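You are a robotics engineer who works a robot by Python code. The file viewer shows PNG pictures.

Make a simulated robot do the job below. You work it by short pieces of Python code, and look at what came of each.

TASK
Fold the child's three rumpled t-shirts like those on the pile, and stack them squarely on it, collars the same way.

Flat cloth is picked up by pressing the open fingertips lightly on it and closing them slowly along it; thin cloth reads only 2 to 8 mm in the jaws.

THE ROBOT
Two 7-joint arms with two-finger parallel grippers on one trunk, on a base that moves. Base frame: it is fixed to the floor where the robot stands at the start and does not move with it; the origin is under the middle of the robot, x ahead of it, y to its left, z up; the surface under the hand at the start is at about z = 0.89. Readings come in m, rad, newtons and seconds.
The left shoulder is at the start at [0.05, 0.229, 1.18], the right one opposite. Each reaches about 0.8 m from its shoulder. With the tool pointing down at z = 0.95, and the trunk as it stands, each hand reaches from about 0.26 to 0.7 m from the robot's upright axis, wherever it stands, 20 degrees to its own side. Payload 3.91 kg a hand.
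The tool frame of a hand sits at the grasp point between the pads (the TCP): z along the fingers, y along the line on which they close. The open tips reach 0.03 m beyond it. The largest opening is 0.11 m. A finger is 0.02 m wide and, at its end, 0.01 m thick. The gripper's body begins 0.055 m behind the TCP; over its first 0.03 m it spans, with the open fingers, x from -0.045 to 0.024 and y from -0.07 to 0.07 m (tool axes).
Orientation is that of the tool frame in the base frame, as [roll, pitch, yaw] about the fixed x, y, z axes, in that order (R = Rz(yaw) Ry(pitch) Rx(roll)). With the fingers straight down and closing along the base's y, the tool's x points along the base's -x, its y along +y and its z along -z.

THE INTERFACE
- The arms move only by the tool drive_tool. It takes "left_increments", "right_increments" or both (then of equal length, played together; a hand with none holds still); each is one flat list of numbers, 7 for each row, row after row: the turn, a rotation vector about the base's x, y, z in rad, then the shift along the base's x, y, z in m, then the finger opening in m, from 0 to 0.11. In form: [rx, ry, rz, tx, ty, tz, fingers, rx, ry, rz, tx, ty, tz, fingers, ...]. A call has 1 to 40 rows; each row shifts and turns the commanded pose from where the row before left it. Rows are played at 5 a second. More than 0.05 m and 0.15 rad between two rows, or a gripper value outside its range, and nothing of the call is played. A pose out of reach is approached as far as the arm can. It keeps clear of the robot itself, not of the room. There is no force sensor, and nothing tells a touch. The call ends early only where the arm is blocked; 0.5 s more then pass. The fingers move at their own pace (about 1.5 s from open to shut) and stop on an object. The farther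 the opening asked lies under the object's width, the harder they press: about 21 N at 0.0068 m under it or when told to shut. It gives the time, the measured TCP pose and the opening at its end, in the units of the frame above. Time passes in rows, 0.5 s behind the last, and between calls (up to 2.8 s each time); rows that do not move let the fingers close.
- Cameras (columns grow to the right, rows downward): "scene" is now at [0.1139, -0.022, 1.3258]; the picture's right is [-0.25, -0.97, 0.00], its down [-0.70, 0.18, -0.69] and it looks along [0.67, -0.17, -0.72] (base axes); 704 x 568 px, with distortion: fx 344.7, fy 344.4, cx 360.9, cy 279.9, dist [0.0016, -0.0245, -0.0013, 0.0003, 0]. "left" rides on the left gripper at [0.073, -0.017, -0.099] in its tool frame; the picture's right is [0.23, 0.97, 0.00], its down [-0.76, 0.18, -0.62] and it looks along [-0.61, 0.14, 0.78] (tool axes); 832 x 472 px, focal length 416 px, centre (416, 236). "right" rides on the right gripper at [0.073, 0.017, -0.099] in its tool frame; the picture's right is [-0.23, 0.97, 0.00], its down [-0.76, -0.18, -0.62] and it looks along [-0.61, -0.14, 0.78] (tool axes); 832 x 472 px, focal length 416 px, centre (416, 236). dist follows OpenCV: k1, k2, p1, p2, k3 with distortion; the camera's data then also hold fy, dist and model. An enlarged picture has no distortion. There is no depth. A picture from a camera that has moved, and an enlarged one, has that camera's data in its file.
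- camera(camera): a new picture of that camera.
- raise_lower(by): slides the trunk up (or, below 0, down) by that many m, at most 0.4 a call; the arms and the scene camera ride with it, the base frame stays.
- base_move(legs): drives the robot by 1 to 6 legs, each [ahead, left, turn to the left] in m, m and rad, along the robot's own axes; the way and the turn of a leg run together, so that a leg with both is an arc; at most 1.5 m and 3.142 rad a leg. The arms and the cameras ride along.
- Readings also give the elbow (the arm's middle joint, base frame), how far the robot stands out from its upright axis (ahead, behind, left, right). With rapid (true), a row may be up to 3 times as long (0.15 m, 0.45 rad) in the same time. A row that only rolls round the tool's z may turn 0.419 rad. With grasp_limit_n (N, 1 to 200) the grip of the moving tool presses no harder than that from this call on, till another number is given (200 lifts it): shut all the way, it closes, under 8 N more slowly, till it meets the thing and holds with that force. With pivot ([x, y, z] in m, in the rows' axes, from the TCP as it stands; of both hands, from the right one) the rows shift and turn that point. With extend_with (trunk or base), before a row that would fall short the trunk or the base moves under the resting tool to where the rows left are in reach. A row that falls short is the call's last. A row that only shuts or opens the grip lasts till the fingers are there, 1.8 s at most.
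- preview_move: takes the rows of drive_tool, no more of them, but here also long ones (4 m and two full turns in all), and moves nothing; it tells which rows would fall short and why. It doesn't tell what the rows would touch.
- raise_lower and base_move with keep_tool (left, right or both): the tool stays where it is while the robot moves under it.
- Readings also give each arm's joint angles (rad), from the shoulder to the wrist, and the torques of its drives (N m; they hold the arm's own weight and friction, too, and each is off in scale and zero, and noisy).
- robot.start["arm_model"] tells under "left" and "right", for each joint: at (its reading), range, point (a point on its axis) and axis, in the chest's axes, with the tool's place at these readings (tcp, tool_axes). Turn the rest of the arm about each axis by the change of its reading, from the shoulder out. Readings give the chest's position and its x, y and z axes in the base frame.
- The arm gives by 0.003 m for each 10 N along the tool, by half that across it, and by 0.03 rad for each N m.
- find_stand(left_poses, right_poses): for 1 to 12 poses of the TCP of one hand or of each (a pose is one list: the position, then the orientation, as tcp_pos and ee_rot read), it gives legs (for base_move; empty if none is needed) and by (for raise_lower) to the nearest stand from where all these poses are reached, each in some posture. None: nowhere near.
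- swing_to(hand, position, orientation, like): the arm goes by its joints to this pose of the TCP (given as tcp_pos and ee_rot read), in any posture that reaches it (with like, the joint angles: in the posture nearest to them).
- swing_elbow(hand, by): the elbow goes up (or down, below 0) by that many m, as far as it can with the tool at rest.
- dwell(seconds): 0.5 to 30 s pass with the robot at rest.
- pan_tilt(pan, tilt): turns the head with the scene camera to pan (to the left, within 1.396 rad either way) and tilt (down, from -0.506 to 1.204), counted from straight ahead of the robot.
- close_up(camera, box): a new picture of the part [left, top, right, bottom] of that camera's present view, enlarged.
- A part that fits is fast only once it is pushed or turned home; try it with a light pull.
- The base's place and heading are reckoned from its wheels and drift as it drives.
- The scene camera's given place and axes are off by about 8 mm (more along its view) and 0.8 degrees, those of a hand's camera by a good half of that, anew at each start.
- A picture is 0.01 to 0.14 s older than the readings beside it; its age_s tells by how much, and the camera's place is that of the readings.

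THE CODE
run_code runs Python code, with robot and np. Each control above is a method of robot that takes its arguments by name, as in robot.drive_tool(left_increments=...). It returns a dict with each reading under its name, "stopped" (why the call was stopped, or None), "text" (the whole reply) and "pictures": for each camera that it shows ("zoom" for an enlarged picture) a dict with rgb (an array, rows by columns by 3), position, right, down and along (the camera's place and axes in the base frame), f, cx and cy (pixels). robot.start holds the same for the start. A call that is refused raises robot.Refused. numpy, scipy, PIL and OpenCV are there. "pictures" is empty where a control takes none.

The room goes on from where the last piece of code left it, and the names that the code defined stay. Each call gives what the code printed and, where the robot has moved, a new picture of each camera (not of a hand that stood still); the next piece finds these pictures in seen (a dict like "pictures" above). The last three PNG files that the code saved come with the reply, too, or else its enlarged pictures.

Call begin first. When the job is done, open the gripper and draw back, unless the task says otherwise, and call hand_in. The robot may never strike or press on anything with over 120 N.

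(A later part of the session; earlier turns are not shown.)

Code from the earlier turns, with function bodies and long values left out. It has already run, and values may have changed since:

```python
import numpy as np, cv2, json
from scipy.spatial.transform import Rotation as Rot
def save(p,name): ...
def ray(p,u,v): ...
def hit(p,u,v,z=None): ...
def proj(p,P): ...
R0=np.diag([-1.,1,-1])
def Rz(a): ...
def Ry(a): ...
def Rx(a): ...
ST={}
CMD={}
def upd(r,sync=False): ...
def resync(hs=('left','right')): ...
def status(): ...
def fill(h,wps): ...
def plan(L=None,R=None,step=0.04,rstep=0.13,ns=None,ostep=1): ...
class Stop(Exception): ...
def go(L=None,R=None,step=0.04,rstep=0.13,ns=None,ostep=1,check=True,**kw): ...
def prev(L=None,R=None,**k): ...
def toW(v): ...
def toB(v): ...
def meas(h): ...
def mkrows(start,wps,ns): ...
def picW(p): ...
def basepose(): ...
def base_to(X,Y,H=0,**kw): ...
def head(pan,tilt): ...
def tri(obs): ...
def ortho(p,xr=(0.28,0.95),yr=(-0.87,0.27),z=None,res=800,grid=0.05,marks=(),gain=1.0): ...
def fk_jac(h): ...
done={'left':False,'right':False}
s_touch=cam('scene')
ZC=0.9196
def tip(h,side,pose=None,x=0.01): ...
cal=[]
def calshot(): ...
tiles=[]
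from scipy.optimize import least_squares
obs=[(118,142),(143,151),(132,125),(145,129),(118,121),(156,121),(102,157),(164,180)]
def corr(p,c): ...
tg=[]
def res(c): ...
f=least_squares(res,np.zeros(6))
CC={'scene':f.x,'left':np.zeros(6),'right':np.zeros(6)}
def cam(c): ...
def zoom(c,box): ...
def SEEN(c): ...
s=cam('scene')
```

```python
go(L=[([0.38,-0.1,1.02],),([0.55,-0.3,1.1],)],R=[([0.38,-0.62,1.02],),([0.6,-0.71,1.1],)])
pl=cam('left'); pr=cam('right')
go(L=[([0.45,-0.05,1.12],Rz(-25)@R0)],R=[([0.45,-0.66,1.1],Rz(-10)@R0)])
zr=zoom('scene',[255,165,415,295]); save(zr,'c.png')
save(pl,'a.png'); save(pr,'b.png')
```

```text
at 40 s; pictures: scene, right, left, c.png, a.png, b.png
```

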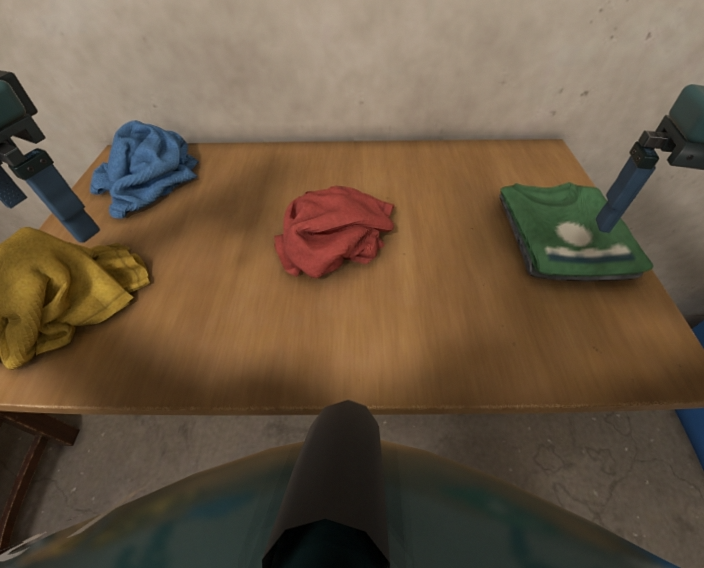

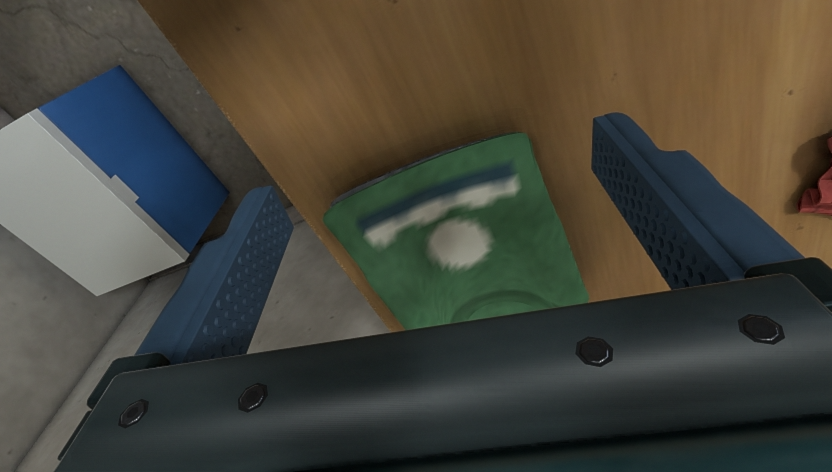

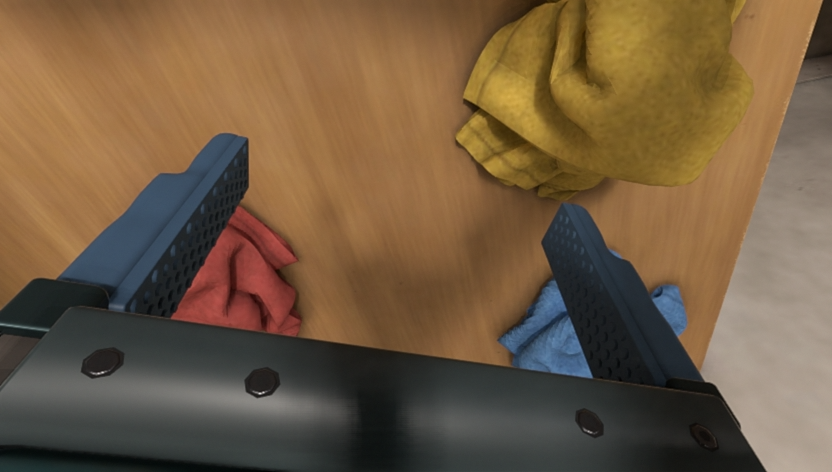

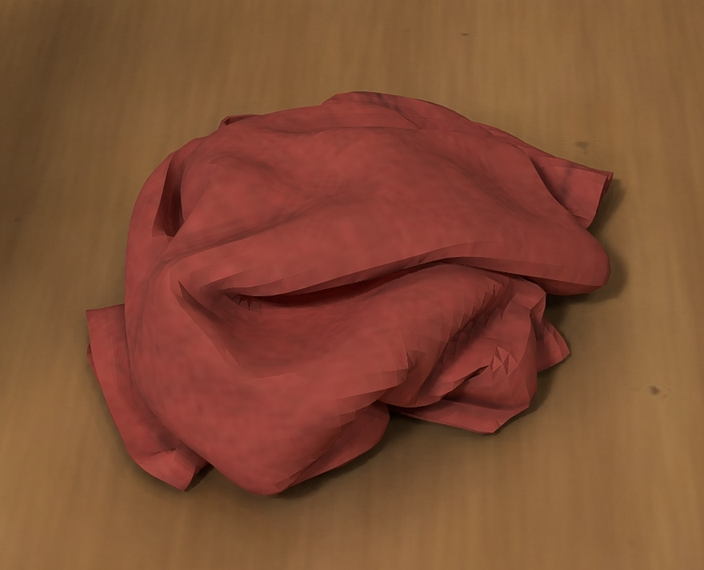

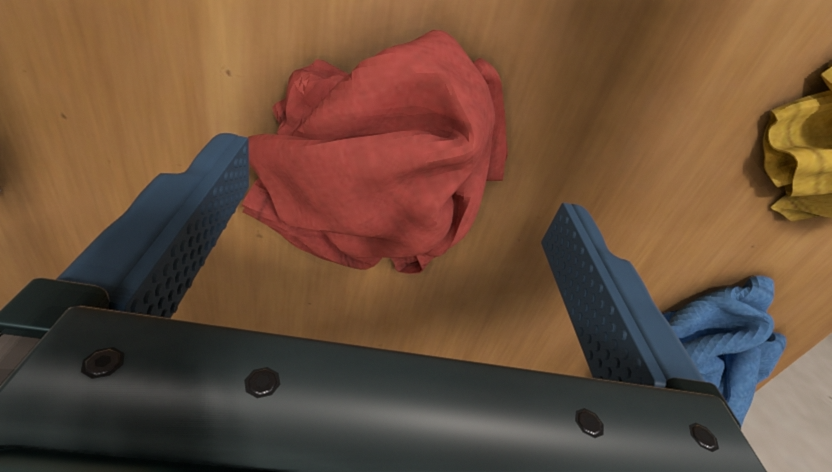

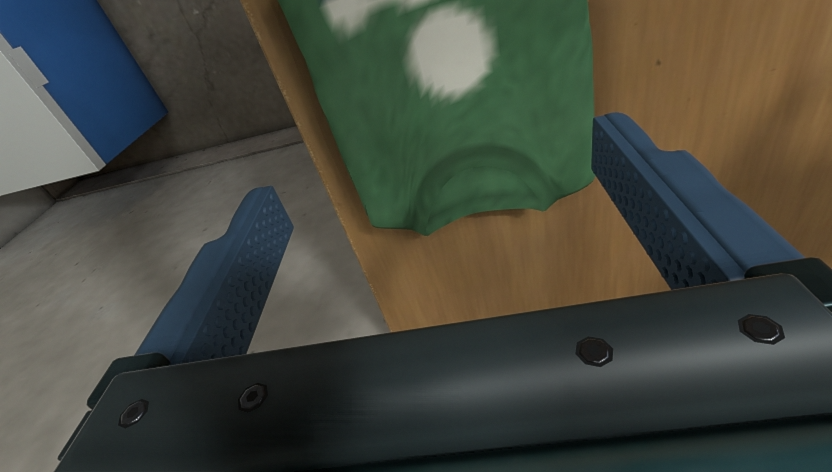

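```python
sp=[hit(zr,654,390),hit(zr,582,147),hit(zr,465,35)]
print(sp)
print('L',hit(pl,228,73),hit(pl,259,236),hit(pl,309,302),hit(pl,64,116))
pr2=SEEN('right'); pl2=SEEN('left')
print('R',hit(pr,658,63),hit(pr2,790,92),hit(pr2,615,76),hit(pr2,237,29))
zp=zoom('scene',[440,170,660,350]); save(zp,'a.png')
print(proj(zp,hit(pr,658,63)),proj(zp,hit(pr2,615,76)),proj(zp,hit(pr2,237,29)))
```

```text
[array([ 0.5887, -0.4256,  0.8896]), array([ 0.7339, -0.4035,  0.8896]), array([ 0.8177, -0.351 ,  0.8896])]
L [ 0.5986 -0.4307  0.8896] [ 0.7486 -0.4092  0.8896] [ 0.8305 -0.3564  0.8896] [ 0.661  -0.5556  0.8896]
R [ 0.6521 -0.5457  0.8896] [ 0.5894 -0.4214  0.8896] [ 0.5264 -0.5384  0.8896] [ 0.3929 -0.7695  0.8896]
[[ 93.9427 184.9541]] [[125.7623 359.0001]] [[750.1461 614.8269]]
at 40 s; pictures: a.png
```

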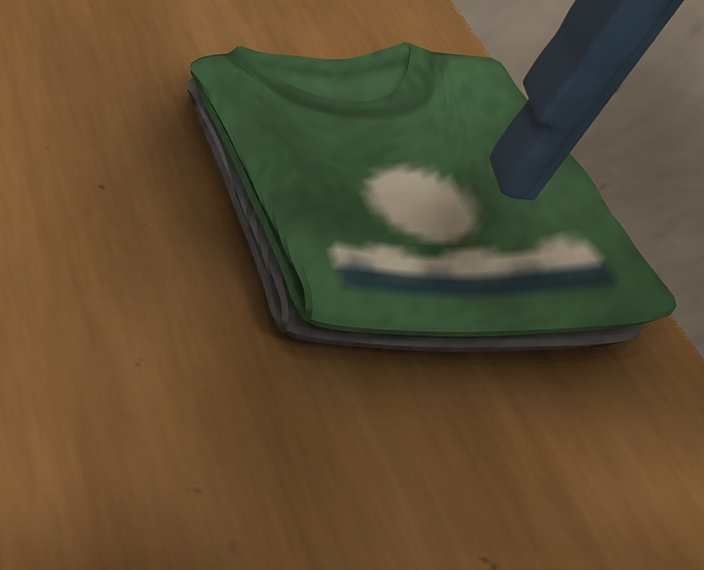

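```python
sp.append(hit(zp,101,187)); sp.append(hit(zp,138,363)); print(sp[3:])
def fithand(h,p0,tips,pts):
    T=[tip(h,sd,x=x) for sd in (-1,1) for x in (0.01,-0.01)]
    def res(c):
        r=[(proj(corr(p0,c),P)[0]-t)/1.5 for P,t in zip(T,tips) if t is not None]
        r+=[(proj(corr(p,c),P)[0]-t)/1.5 for p,P,t in pts]
        return np.concatenate(r+[c[:3]/0.005,c[3:]/0.008])
    f=least_squares(res,np.zeros(6)); print(h,f.x,(res(f.x)[:-6]*1.5).round(1)); return f.x
CC['left']=fithand('left',pl2,[(248,138),(248,187),(563,204),(541,242)],[(pl,sp[0],(228,73)),(pl,sp[1],(259,236)),(pl,sp[2],(309,302)),(pl,sp[3],(64,116))])
CC['right']=fithand('right',pr2,[(273,186),(293,227),(594,118),(591,170)],[(pr,sp[3],(658,63)),(pr2,sp[0],(790,92)),(pr2,sp[4],(615,76))])
prc=corr(pr,CC['right']); pr2c=corr(pr2,CC['right'])
print('collar L',tri([(zp,238,46),(prc,546,210)]))
print('collar R',tri([(zp,408,43),(prc,427,235)]))
print('sh R',tri([(zp,498,60),(prc,373,225)]))
print('sh L',tri([(zp,192,65),(prc,592,182)]))
print('near L',tri([(zp,312,323),(pr2c,526,134)]))
print('near R',tri([(zp,676,308),(pr2c,325,216)]))
print('disc',tri([(zp,421,203),(pr2c,460,244),(prc,451,51)]))
print('bottom',hit(zp,285,337),hit(zp,640,338),hit(zp,188,88))
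```

```text
[array([ 0.6504, -0.5493,  0.8896]), array([ 0.524 , -0.5439,  0.8896])]
left [ 0.0041 -0.006   0.0003  0.0077  0.0019 -0.0008] [-0.  -0.9  0.8  1.9 -0.2 -2.2 -0.9  1.7  0.6 -0.7  0.8 -1.4  1.   1.7
 -1.2 -0.5]
right [-0.0067 -0.0007  0.0025  0.0009  0.0069  0.0026] [-0.9 -1.2  1.8  1.6 -1.1 -1.  -0.1  0.9  1.9 -1.2  0.1  1.3 -1.4 -0.1]
collar L (array([ 0.7381, -0.6395,  0.921 ]), [0.0004, 0.0004])
collar R (array([ 0.7382, -0.7382,  0.9237]), [0.0002, 0.0002])
sh R (array([ 0.7132, -0.7772,  0.93  ]), [0.0003, 0.0003])
sh L (array([ 0.7164, -0.6057,  0.9244]), [0.0004, 0.0004])
near L (array([ 0.5239, -0.6158,  0.9227]), [0.0012, 0.0012])
near R (array([ 0.5217, -0.774 ,  0.9366]), [0.0011, 0.0011])
disc (array([ 0.5989, -0.6921,  0.9263]), [0.0009, 0.0018, 0.0011])
bottom [ 0.5409 -0.621   0.8896] [ 0.5411 -0.7977  0.8896] [ 0.7395 -0.6196  0.8896]
at 40 s; pictures: none, as the robot has not moved
```

```python
plc=corr(pl,CC['left'])
print(tri([(zr,613,174),(plc,244,208)]), tri([(zr,87,310),(plc,504,180)]))
go(R=[([0.64,-0.42,1.03],R0)])
pr=cam('right')
save(zoom('right',[330,0,660,230]),'a.png')
```

```text
(array([ 0.6954, -0.4132,  0.905 ]), [0.0012, 0.0012]) (array([ 0.623 , -0.2059,  0.8976]), [0.0004, 0.0004])
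at 42 s; pictures: scene, right, a.png
```

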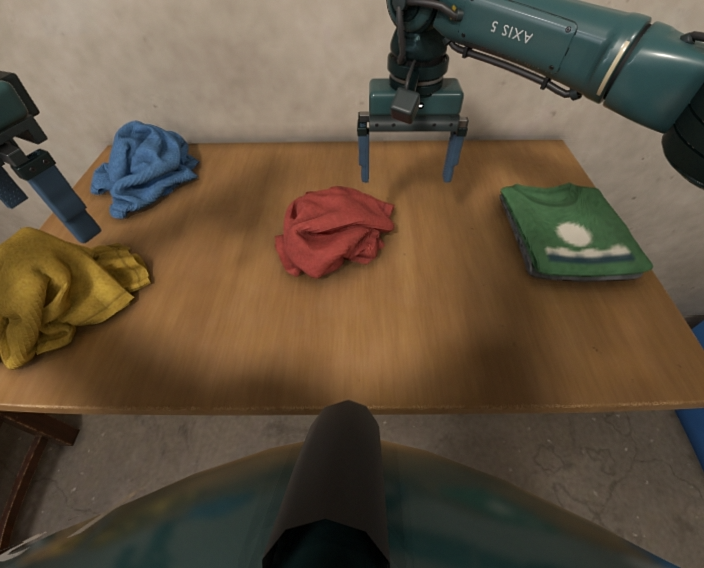

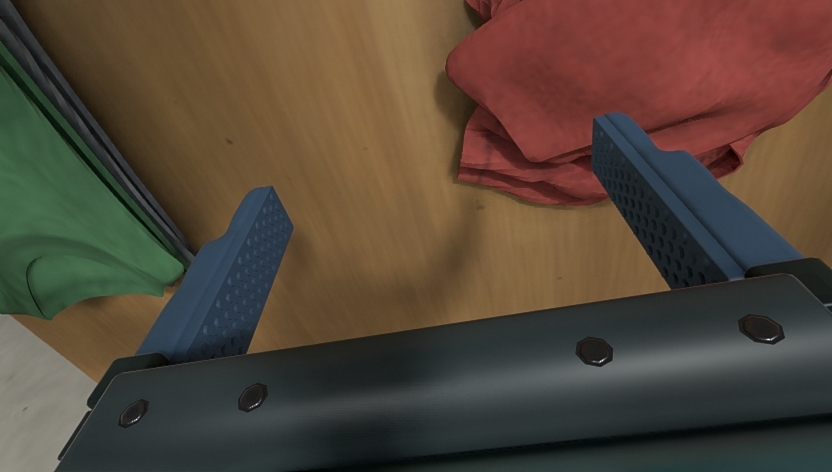

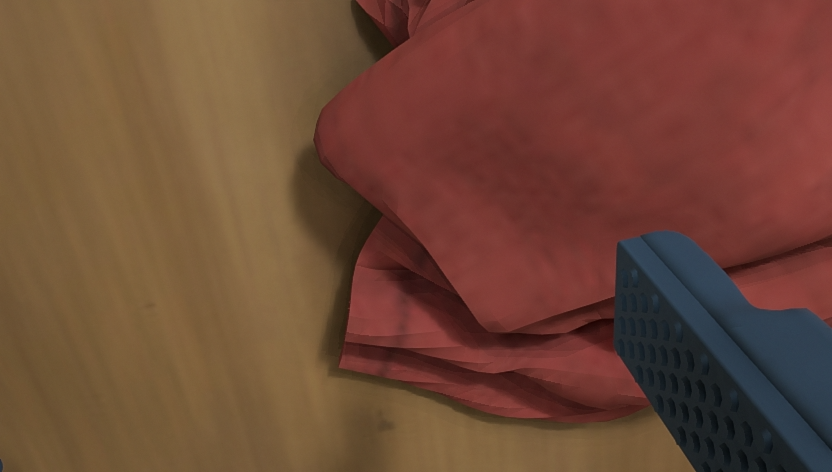

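```python
def shut(hs,o=0.0,ostep=0.008,**kw):
    hs=[hs] if isinstance(hs,str) else hs
    w=[(None,None,o),(None,None,o)]
    go(L=w if 'left' in hs else None,R=w if 'right' in hs else None,ostep=ostep,ns=[0,2],**kw)
    print('open',[ST[h+'_opening'] for h in hs])
def G(h,w,**k): return go(**{'L' if h=='left' else 'R':w},**k)
def yaw(a): return Rz(a)@R0
G('right',[([0.686,-0.403,0.99],yaw(-80),0.055)])
G('right',[([0.686,-0.403,0.935],),([0.686,-0.403,ZC],)],step=[0.03,0.008]); status()
save(cam('right'),'a.png')
shut('right')
G('right',[([0.686,-0.42,0.98],)],step=0.02); status()
```

```text
left p [ 0.4512 -0.0509  1.1176] err [ 0.0012 -0.0009 -0.0024] rerr 0.001 open 0.1099 q [ 2.14  1.2  -1.8   2.01 -1.26  1.76 -2.76] elb [0.25 0.13 1.25]
right p [ 0.6862 -0.4045  0.9218] err [ 0.0002 -0.0015  0.0022] rerr 0.004 open 0.0549 q [ 1.45 -0.04 -1.58  0.56 -1.62  1.46 -1.15] elb [ 0.37 -0.6   1.14]
t 46.3 base [0.0363, -0.3653, -0.101] chest [0.0354, -0.3633, 1.1799]
open [0.0035]
left p [ 0.4517 -0.0508  1.1173] err [ 0.0017 -0.0008 -0.0027] rerr 0.001 open 0.1099 q [ 2.14  1.19 -1.8   2.01 -1.26  1.76 -2.76] elb [0.25 0.13 1.25]
right p [ 0.6854 -0.4204  0.9809] err [-0.0006 -0.0004  0.0009] rerr 0.002 open 0.004 q [ 1.55  0.04 -1.56  0.68 -1.59  1.56 -1.11] elb [ 0.37 -0.62  1.17]
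t 51.0 base [0.0363, -0.3653, -0.101] chest [0.036, -0.3634, 1.1797]
at 51 s; pictures: scene, right, a.png
```

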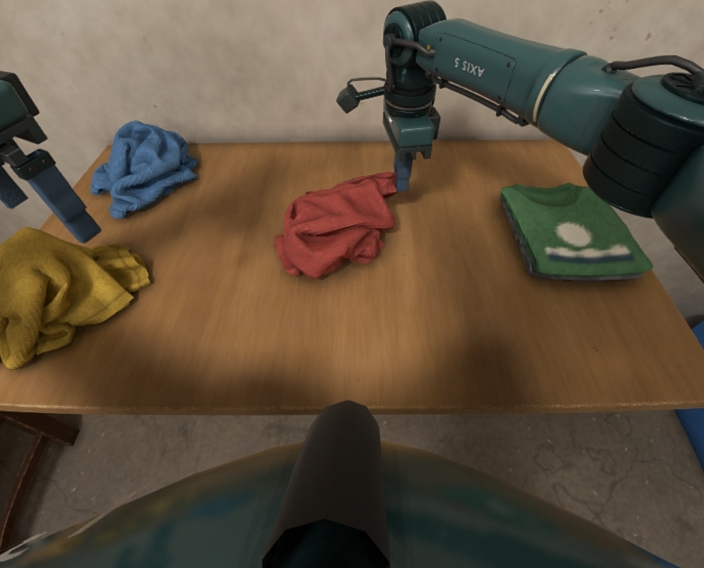

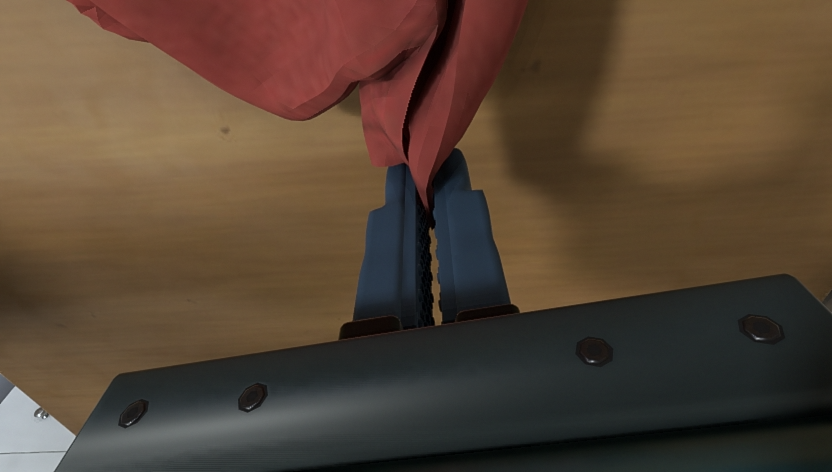

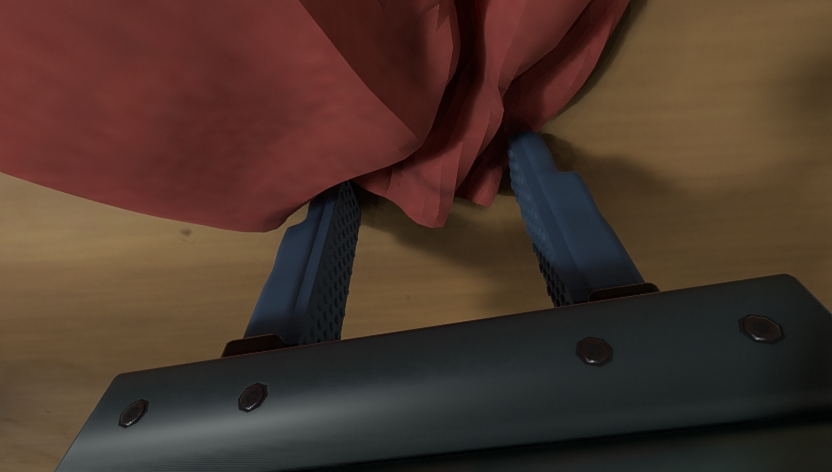

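```python
G('right',[([0.62,-0.38,1.12],Rx(15)@yaw(-70))])
upd(robot.raise_lower(by=0.09),True)
w=[([0.6,-0.36,1.35],Rx(45)@yaw(-70)),([0.6,-0.36,1.52],Rx(70)@yaw(-70))]
print(prev(R=w))
G('right',w); head(0,0.45); status()
```

```text
every row is in reach
left p [ 0.4511 -0.0501  1.2078] err [-0.001  -0.     -0.0002] rerr 0.002 open 0.1099 q [ 2.16  1.19 -1.82  2.   -1.25  1.75 -2.76] elb [0.25 0.13 1.34]
right p [ 0.5984 -0.3591  1.5216] err [-0.0016  0.0009  0.0016] rerr 0.009 open 0.0039 q [ 1.9   0.22 -0.85  0.82 -1.    1.45 -0.99] elb [ 0.34 -0.68  1.38]
t 58.3 base [0.0364, -0.3653, -0.101] chest [0.0355, -0.3629, 1.2676]
at 58 s; pictures: scene, right, left
```

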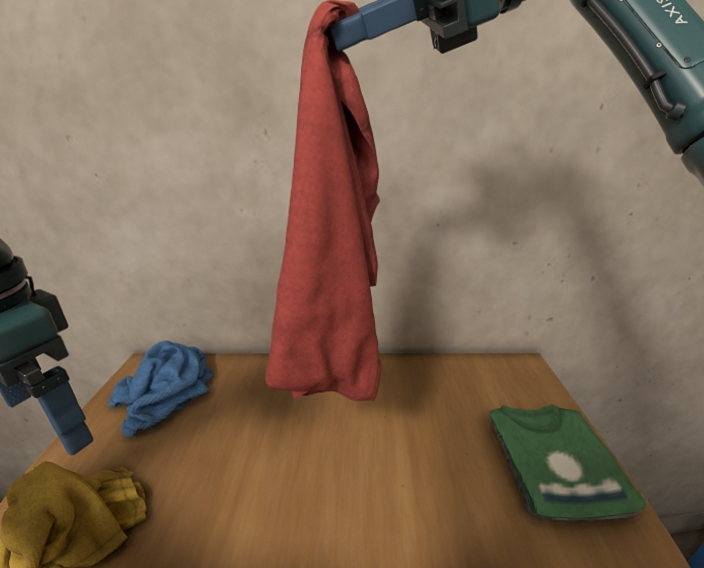

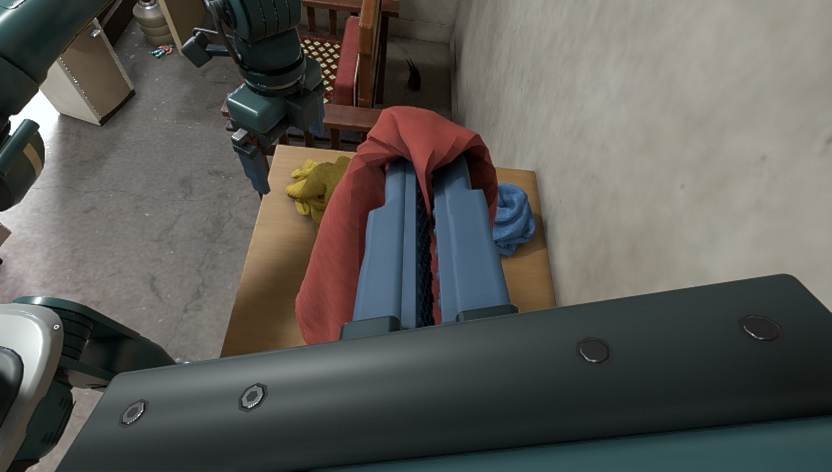

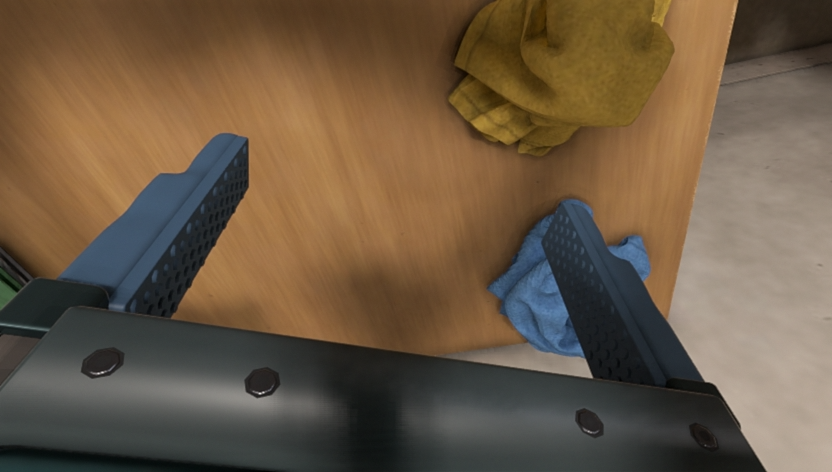

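```python
def camR(h):
    p=SEEN(h) if h in seen else cam(h); P,R,_=meas(h)
    return R.T@(p['position']-P), R.T@np.stack([p['right'],p['down'],p['along']],1)
MOUNT={}
for h in ('left','right'):
    p=cam(h); P,R,_=meas(h); MOUNT[h]=(R.T@(p['position']-P), R.T@np.stack([p['right'],p['down'],p['along']],1))
def hitX(p,u,v,X):
    d=ray(p,u,v); o=p['position']; return o+d*(X-o[0])/d[0]
z1=zoom('scene',[200,0,460,210]); z2=zoom('scene',[200,200,460,410])
save(np.vstack([z1['rgb'][:,130:570],z2['rgb'][:,130:570]]),'a.png')
w=[([0.55,-0.02,1.25],Rx(-50)@yaw(60)),([0.6,-0.04,1.25],Rx(-70)@yaw(90))]
print(prev(L=w))
```

```text
every row is in reach
at 58 s; pictures: scene, a.png
```

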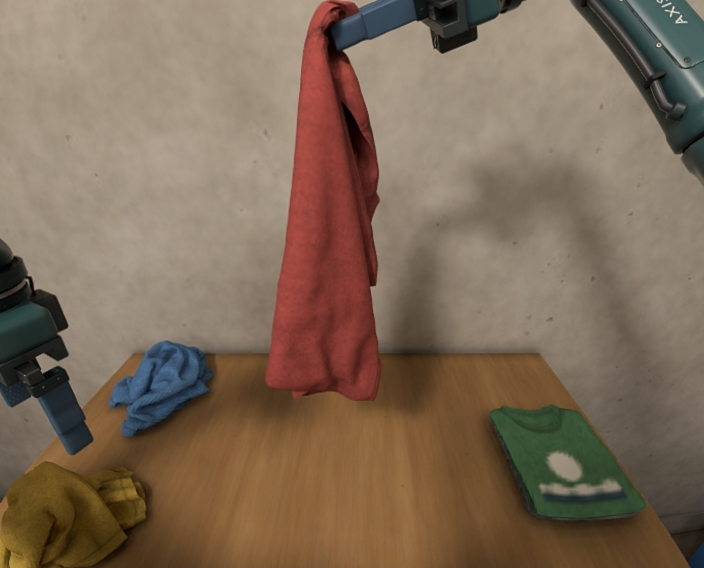

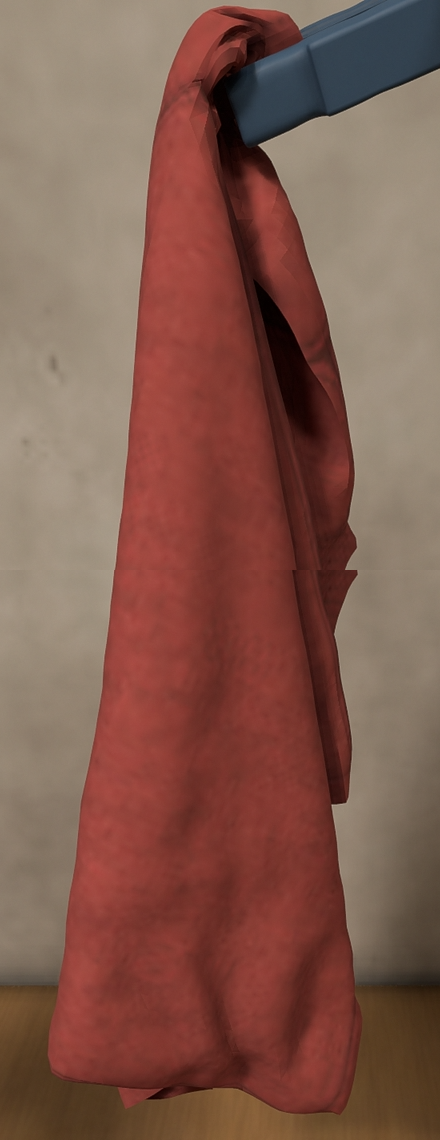

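```python
G('left',[([0.52,0.0,1.25],Rx(-50)@yaw(50)),([0.55,0.0,1.28],Rx(-80)@yaw(90))])
pa=cam('left')
def pose_tip(P,R,d=0.03): return np.array(P,float)-R@np.array([0,0,d])
T0=meas('right')[0]+meas('right')[1]@[0,0,0.03]
Rr=CMD['right'][1]
w=[(pose_tip(T0+[-0.02,0,0],Rz(-60)@Rr),Rz(-60)@Rr)]
print(prev(R=w))
G('right',w); upd(robot.dwell(seconds=1))
z1=zoom('scene',[220,0,480,210]); z2=zoom('scene',[220,210,480,420])
save(np.vstack([z1['rgb'][:,100:600],z2['rgb'][:,100:600]]),'b.png'); save(pa,'a.png'); status()
```

```text
every row is in reach
left p [0.5479 0.0006 1.2799] err [-0.0021  0.0006 -0.0001] rerr 0.007 open 0.1099 q [ 1.87  1.19 -1.88  1.15 -0.07  1.63 -1.56] elb [0.27 0.13 1.3 ]
right p [ 0.5537 -0.3451  1.5243] err [-0.0009  0.0009  0.0015] rerr 0.005 open 0.0036 q [ 2.23  0.42 -1.31  1.62 -1.81  1.19  0.54] elb [ 0.28 -0.73  1.45]
t 66.3 base [0.0364, -0.3653, -0.101] chest [0.0362, -0.3636, 1.2716]
at 67 s; pictures: scene, right, left, b.png, a.png
```

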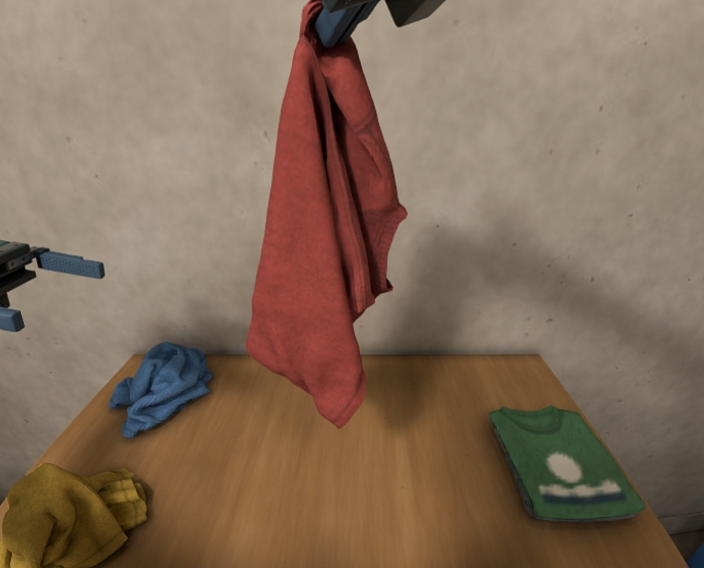

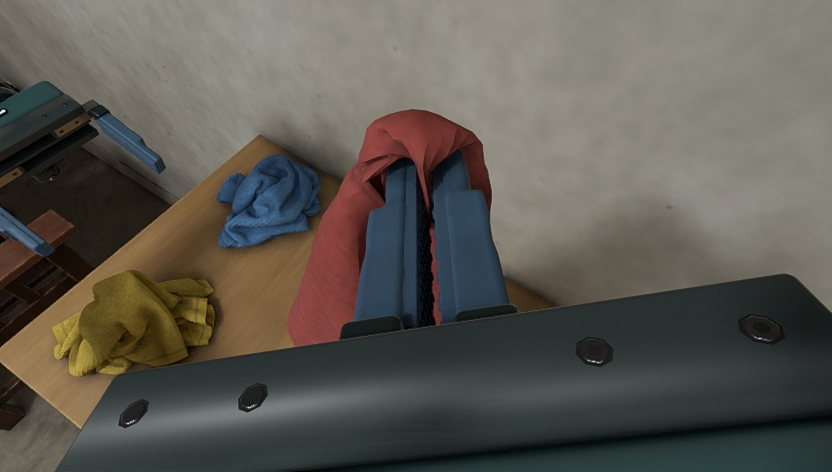

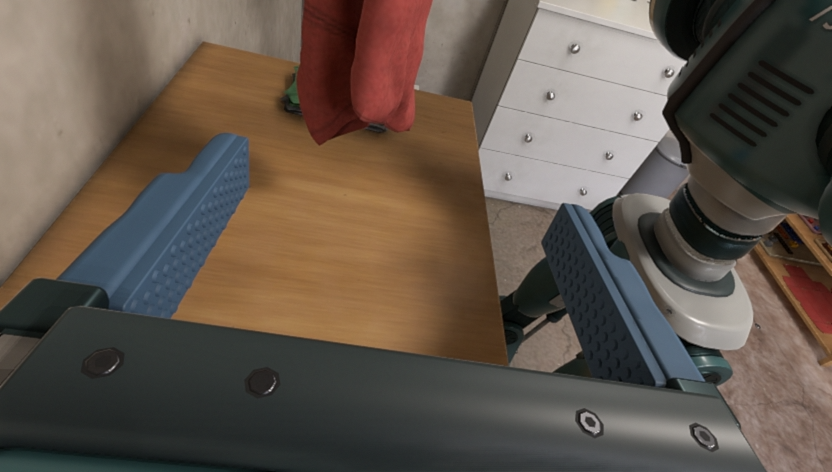

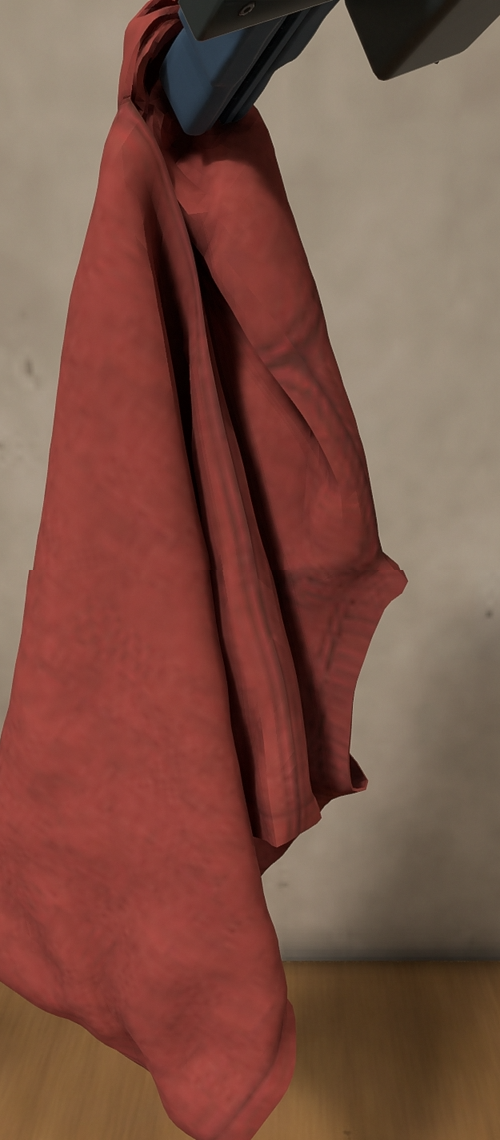

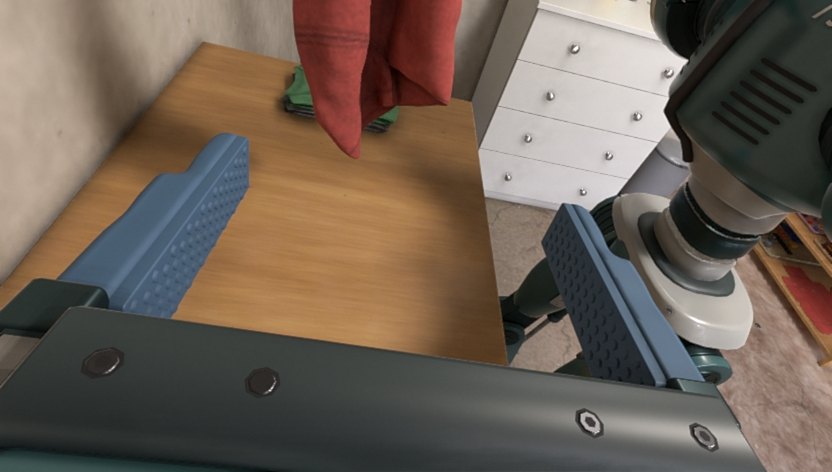

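```python
zc=zoom('scene',[330,170,450,320]); save(zc,'a.png')
def hang(tilt,az,psi):
    # tool leaning by tilt toward azimuth az, with yaw psi
    return Rz(az)@Ry(-tilt)@Rz(-az)@yaw(psi)
print(np.abs(hang(70,30,-130)-CMD['right'][1]).max())
T1=np.array([0.6,-0.38,1.42])
Rs=[hang(40,50,-130),hang(35,60,-60),hang(35,60,30)]
w=[(pose_tip(T1,R),R) for R in Rs]
print(prev(R=w))
```

```text
2.220446049250313e-16
every row is in reach
at 67 s; pictures: scene, a.png
```

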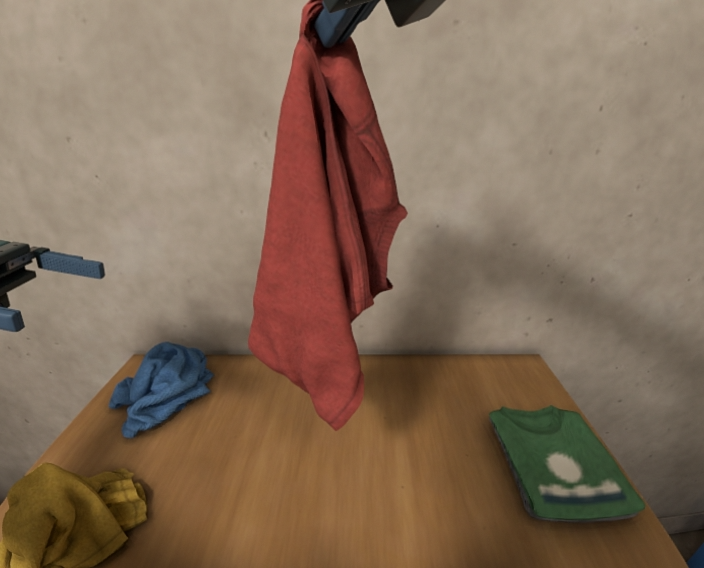

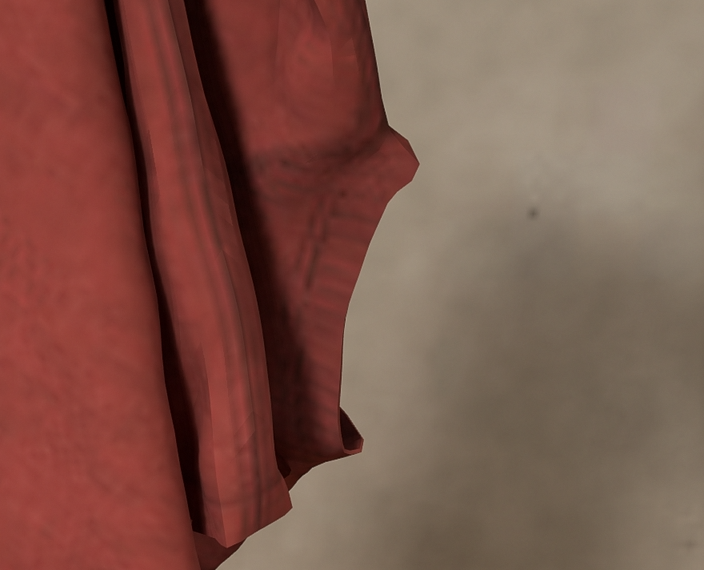

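```python
G('right',w); upd(robot.dwell(seconds=1.5)); status()
def tall(u0=220,u1=480,v0=0,v1=480,name='a.png'):
    wd=u1-u0; hh=wd*568/704; n=int(np.ceil((v1-v0)/hh)); zs=[zoom('scene',[u0,v0+i*hh,u1,v0+(i+1)*hh]) for i in range(n)]
    save(np.vstack([z['rgb'] for z in zs]),name); return zs
zs=tall(200,480,30,480)
```

```text
left p [0.5479 0.0006 1.2799] err [-0.0021  0.0006 -0.0001] rerr 0.007 open 0.1099 q [ 1.87  1.19 -1.88  1.15 -0.07  1.63 -1.56] elb [0.27 0.13 1.3 ]
right p [ 0.5901 -0.3943  1.4464] err [-0.0012  0.0006  0.0018] rerr 0.001 open 0.0032 q [ 1.99  0.3  -1.07  1.11 -1.38  1.68 -2.68] elb [ 0.32 -0.7   1.4 ]
t 74.8 base [0.0364, -0.3653, -0.101] chest [0.0362, -0.3636, 1.2716]
at 75 s; pictures: scene, right, a.png
```

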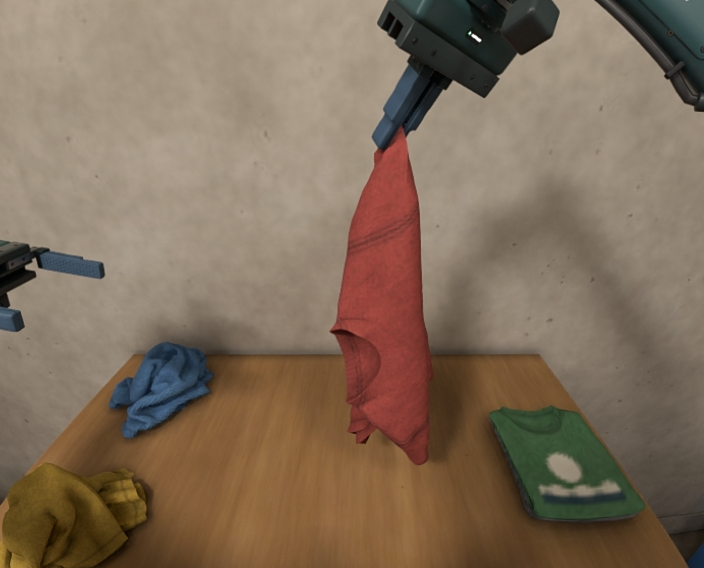

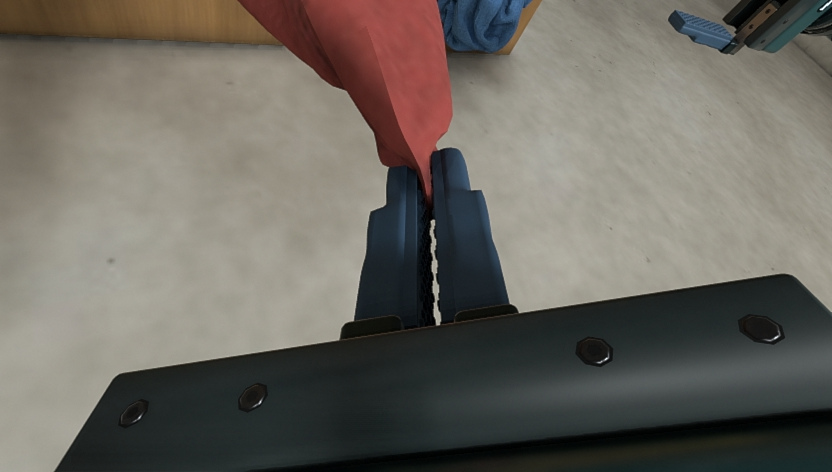

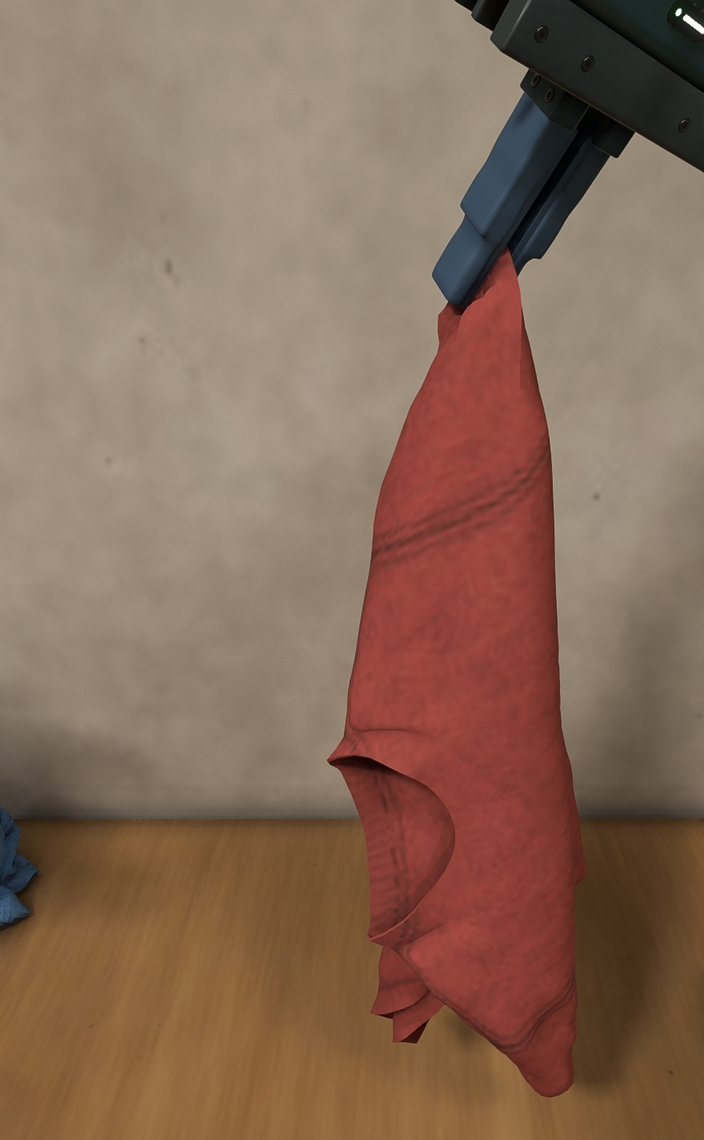

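```python
G('right',[(CMD['right'][0]+[0,-0.02,0.06],)],step=0.02)
w=[([0.53,-0.15,1.16],Rx(-90)@yaw(90))]
print(prev(L=w)); G('left',w); upd(robot.dwell(seconds=1))
pl=cam('left'); zs=zoom('scene',[290,260,490,440]); save(zs,'a.png'); status()
```

```text
every row is in reach
left p [ 0.5291 -0.1503  1.1623] err [-0.0009 -0.0003  0.0023] rerr 0.006 open 0.1099 q [ 1.58  1.15 -1.92  1.6   0.15  1.15 -1.94] elb [0.28 0.12 1.26]
right p [ 0.5913 -0.4144  1.5062] err [-0.0001  0.0006  0.0016] rerr 0.001 open 0.0032 q [ 2.14  0.21 -1.06  0.81 -1.37  1.8  -2.82] elb [ 0.31 -0.67  1.44]
t 78.7 base [0.0364, -0.3653, -0.101] chest [0.0367, -0.3647, 1.2672]
at 79 s; pictures: scene, right, left, a.png
```

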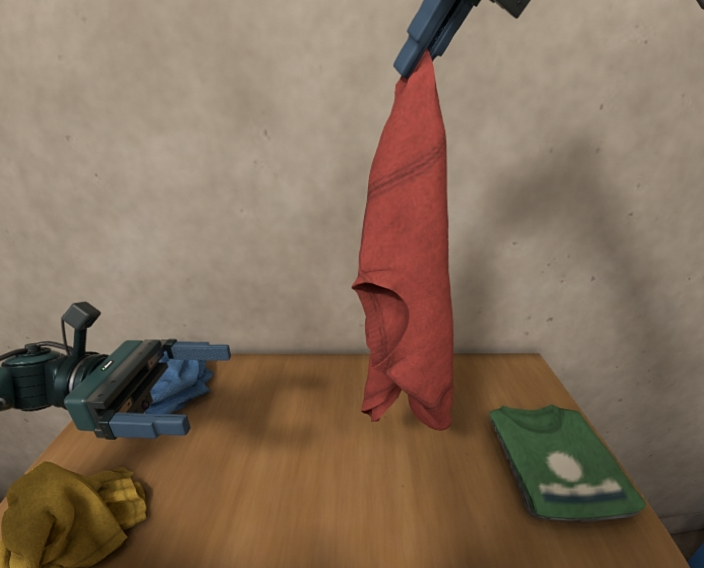

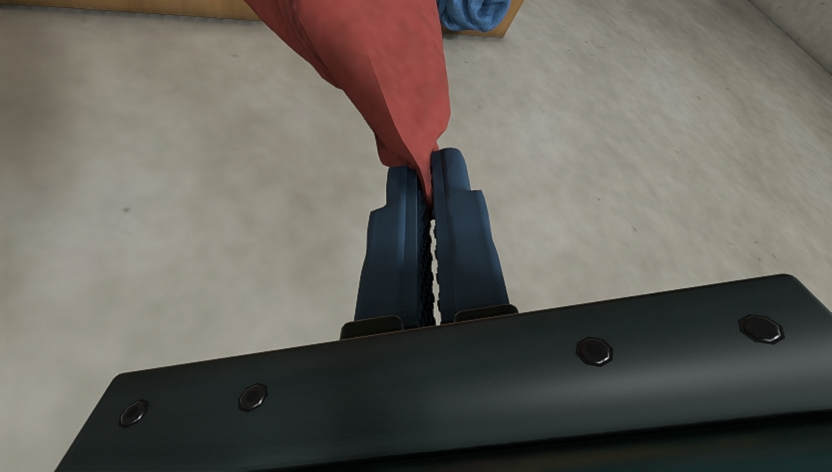

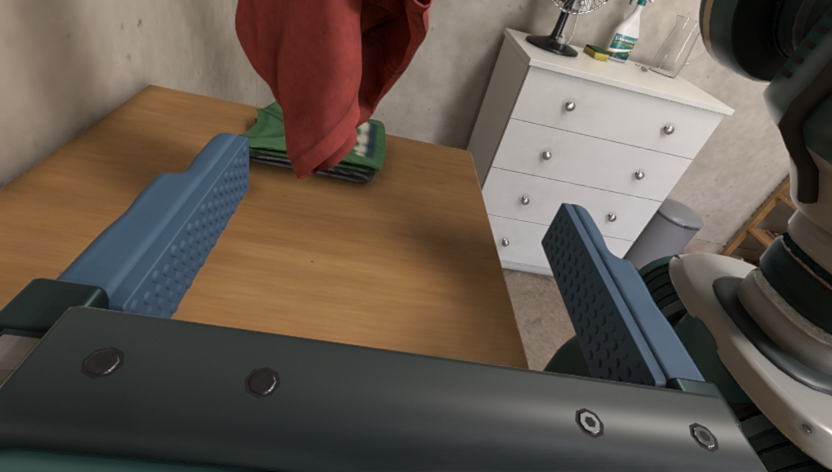

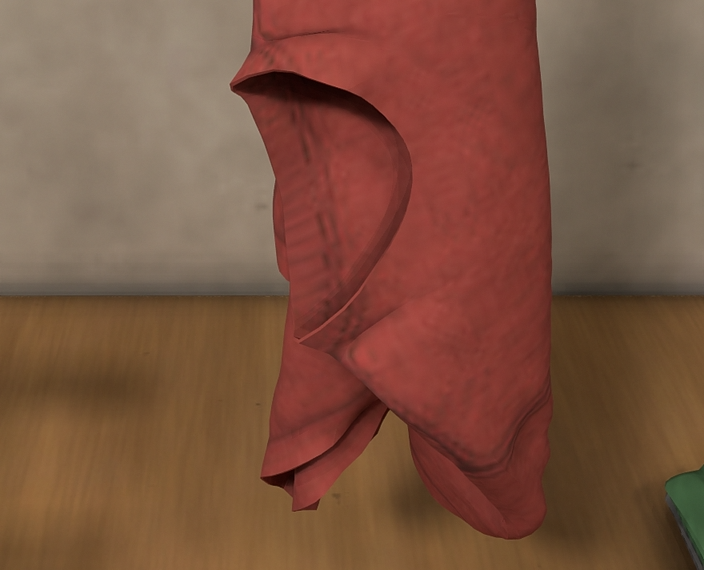

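```python
w=[([0.53,-0.2,1.17],Rx(-110)@yaw(90))]
print(prev(L=w)); G('left',w); upd(robot.dwell(seconds=1))
pl=cam('left'); zs=zoom('scene',[290,260,490,440]); zl=zoom('left',[200,0,600,340]); save(zl,'a.png'); status()
```

```text
every row is in reach
left p [ 0.5298 -0.2004  1.171 ] err [-0.0002 -0.0004  0.001 ] rerr 0.009 open 0.1099 q [ 1.35  1.02 -1.79  1.6   0.46  1.19 -2.21] elb [0.31 0.1  1.23]
right p [ 0.5904 -0.4144  1.5067] err [-0.001   0.0005  0.0021] rerr 0.001 open 0.0032 q [ 2.13  0.22 -1.06  0.84 -1.37  1.79 -2.8 ] elb [ 0.31 -0.67  1.44]
t 81.1 base [0.0364, -0.3653, -0.101] chest [0.0349, -0.3646, 1.2736]
at 81 s; pictures: scene, left, a.png
```

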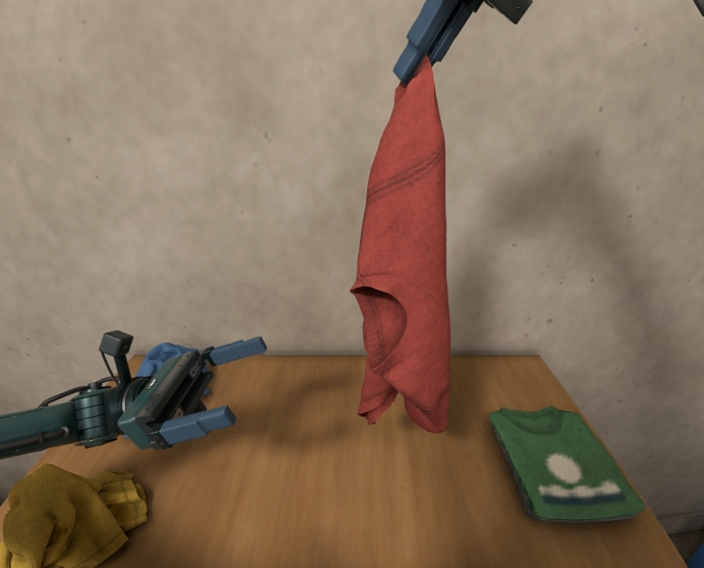

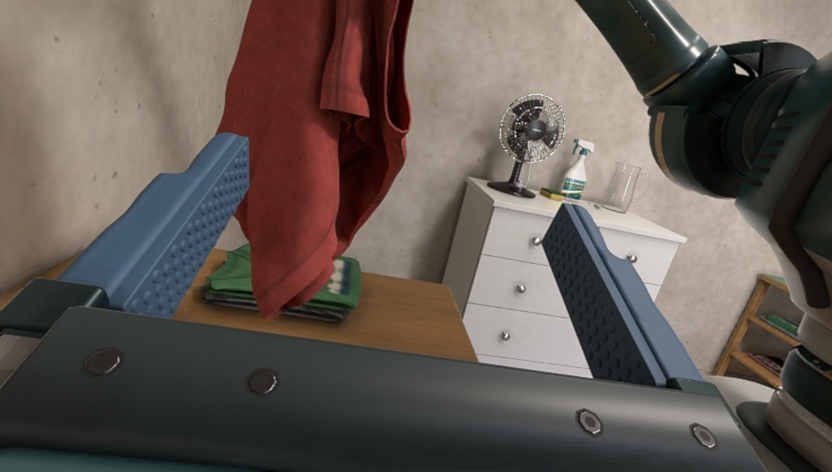

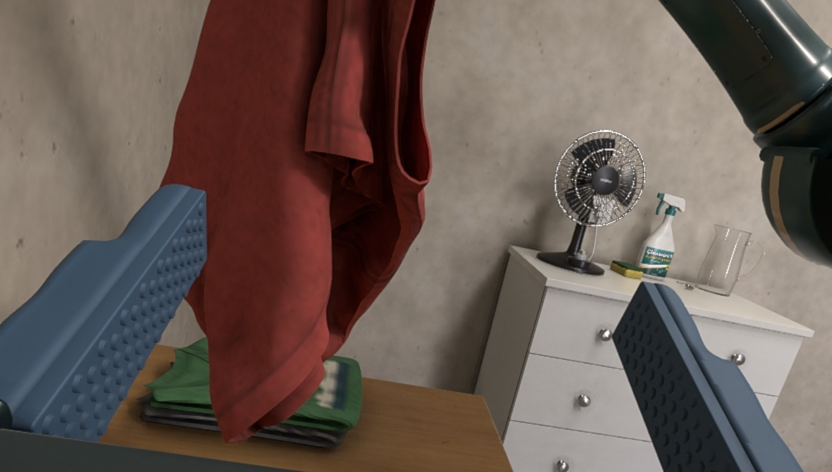

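```python
upd(robot.dwell(seconds=3))
zs=zoom('scene',[330,300,470,440]); zl=zoom('left',[260,80,480,300]); save(zs,'a.png'); save(zl,'b.png')
```

```text
at 84 s; pictures: scene, a.png, b.png
```

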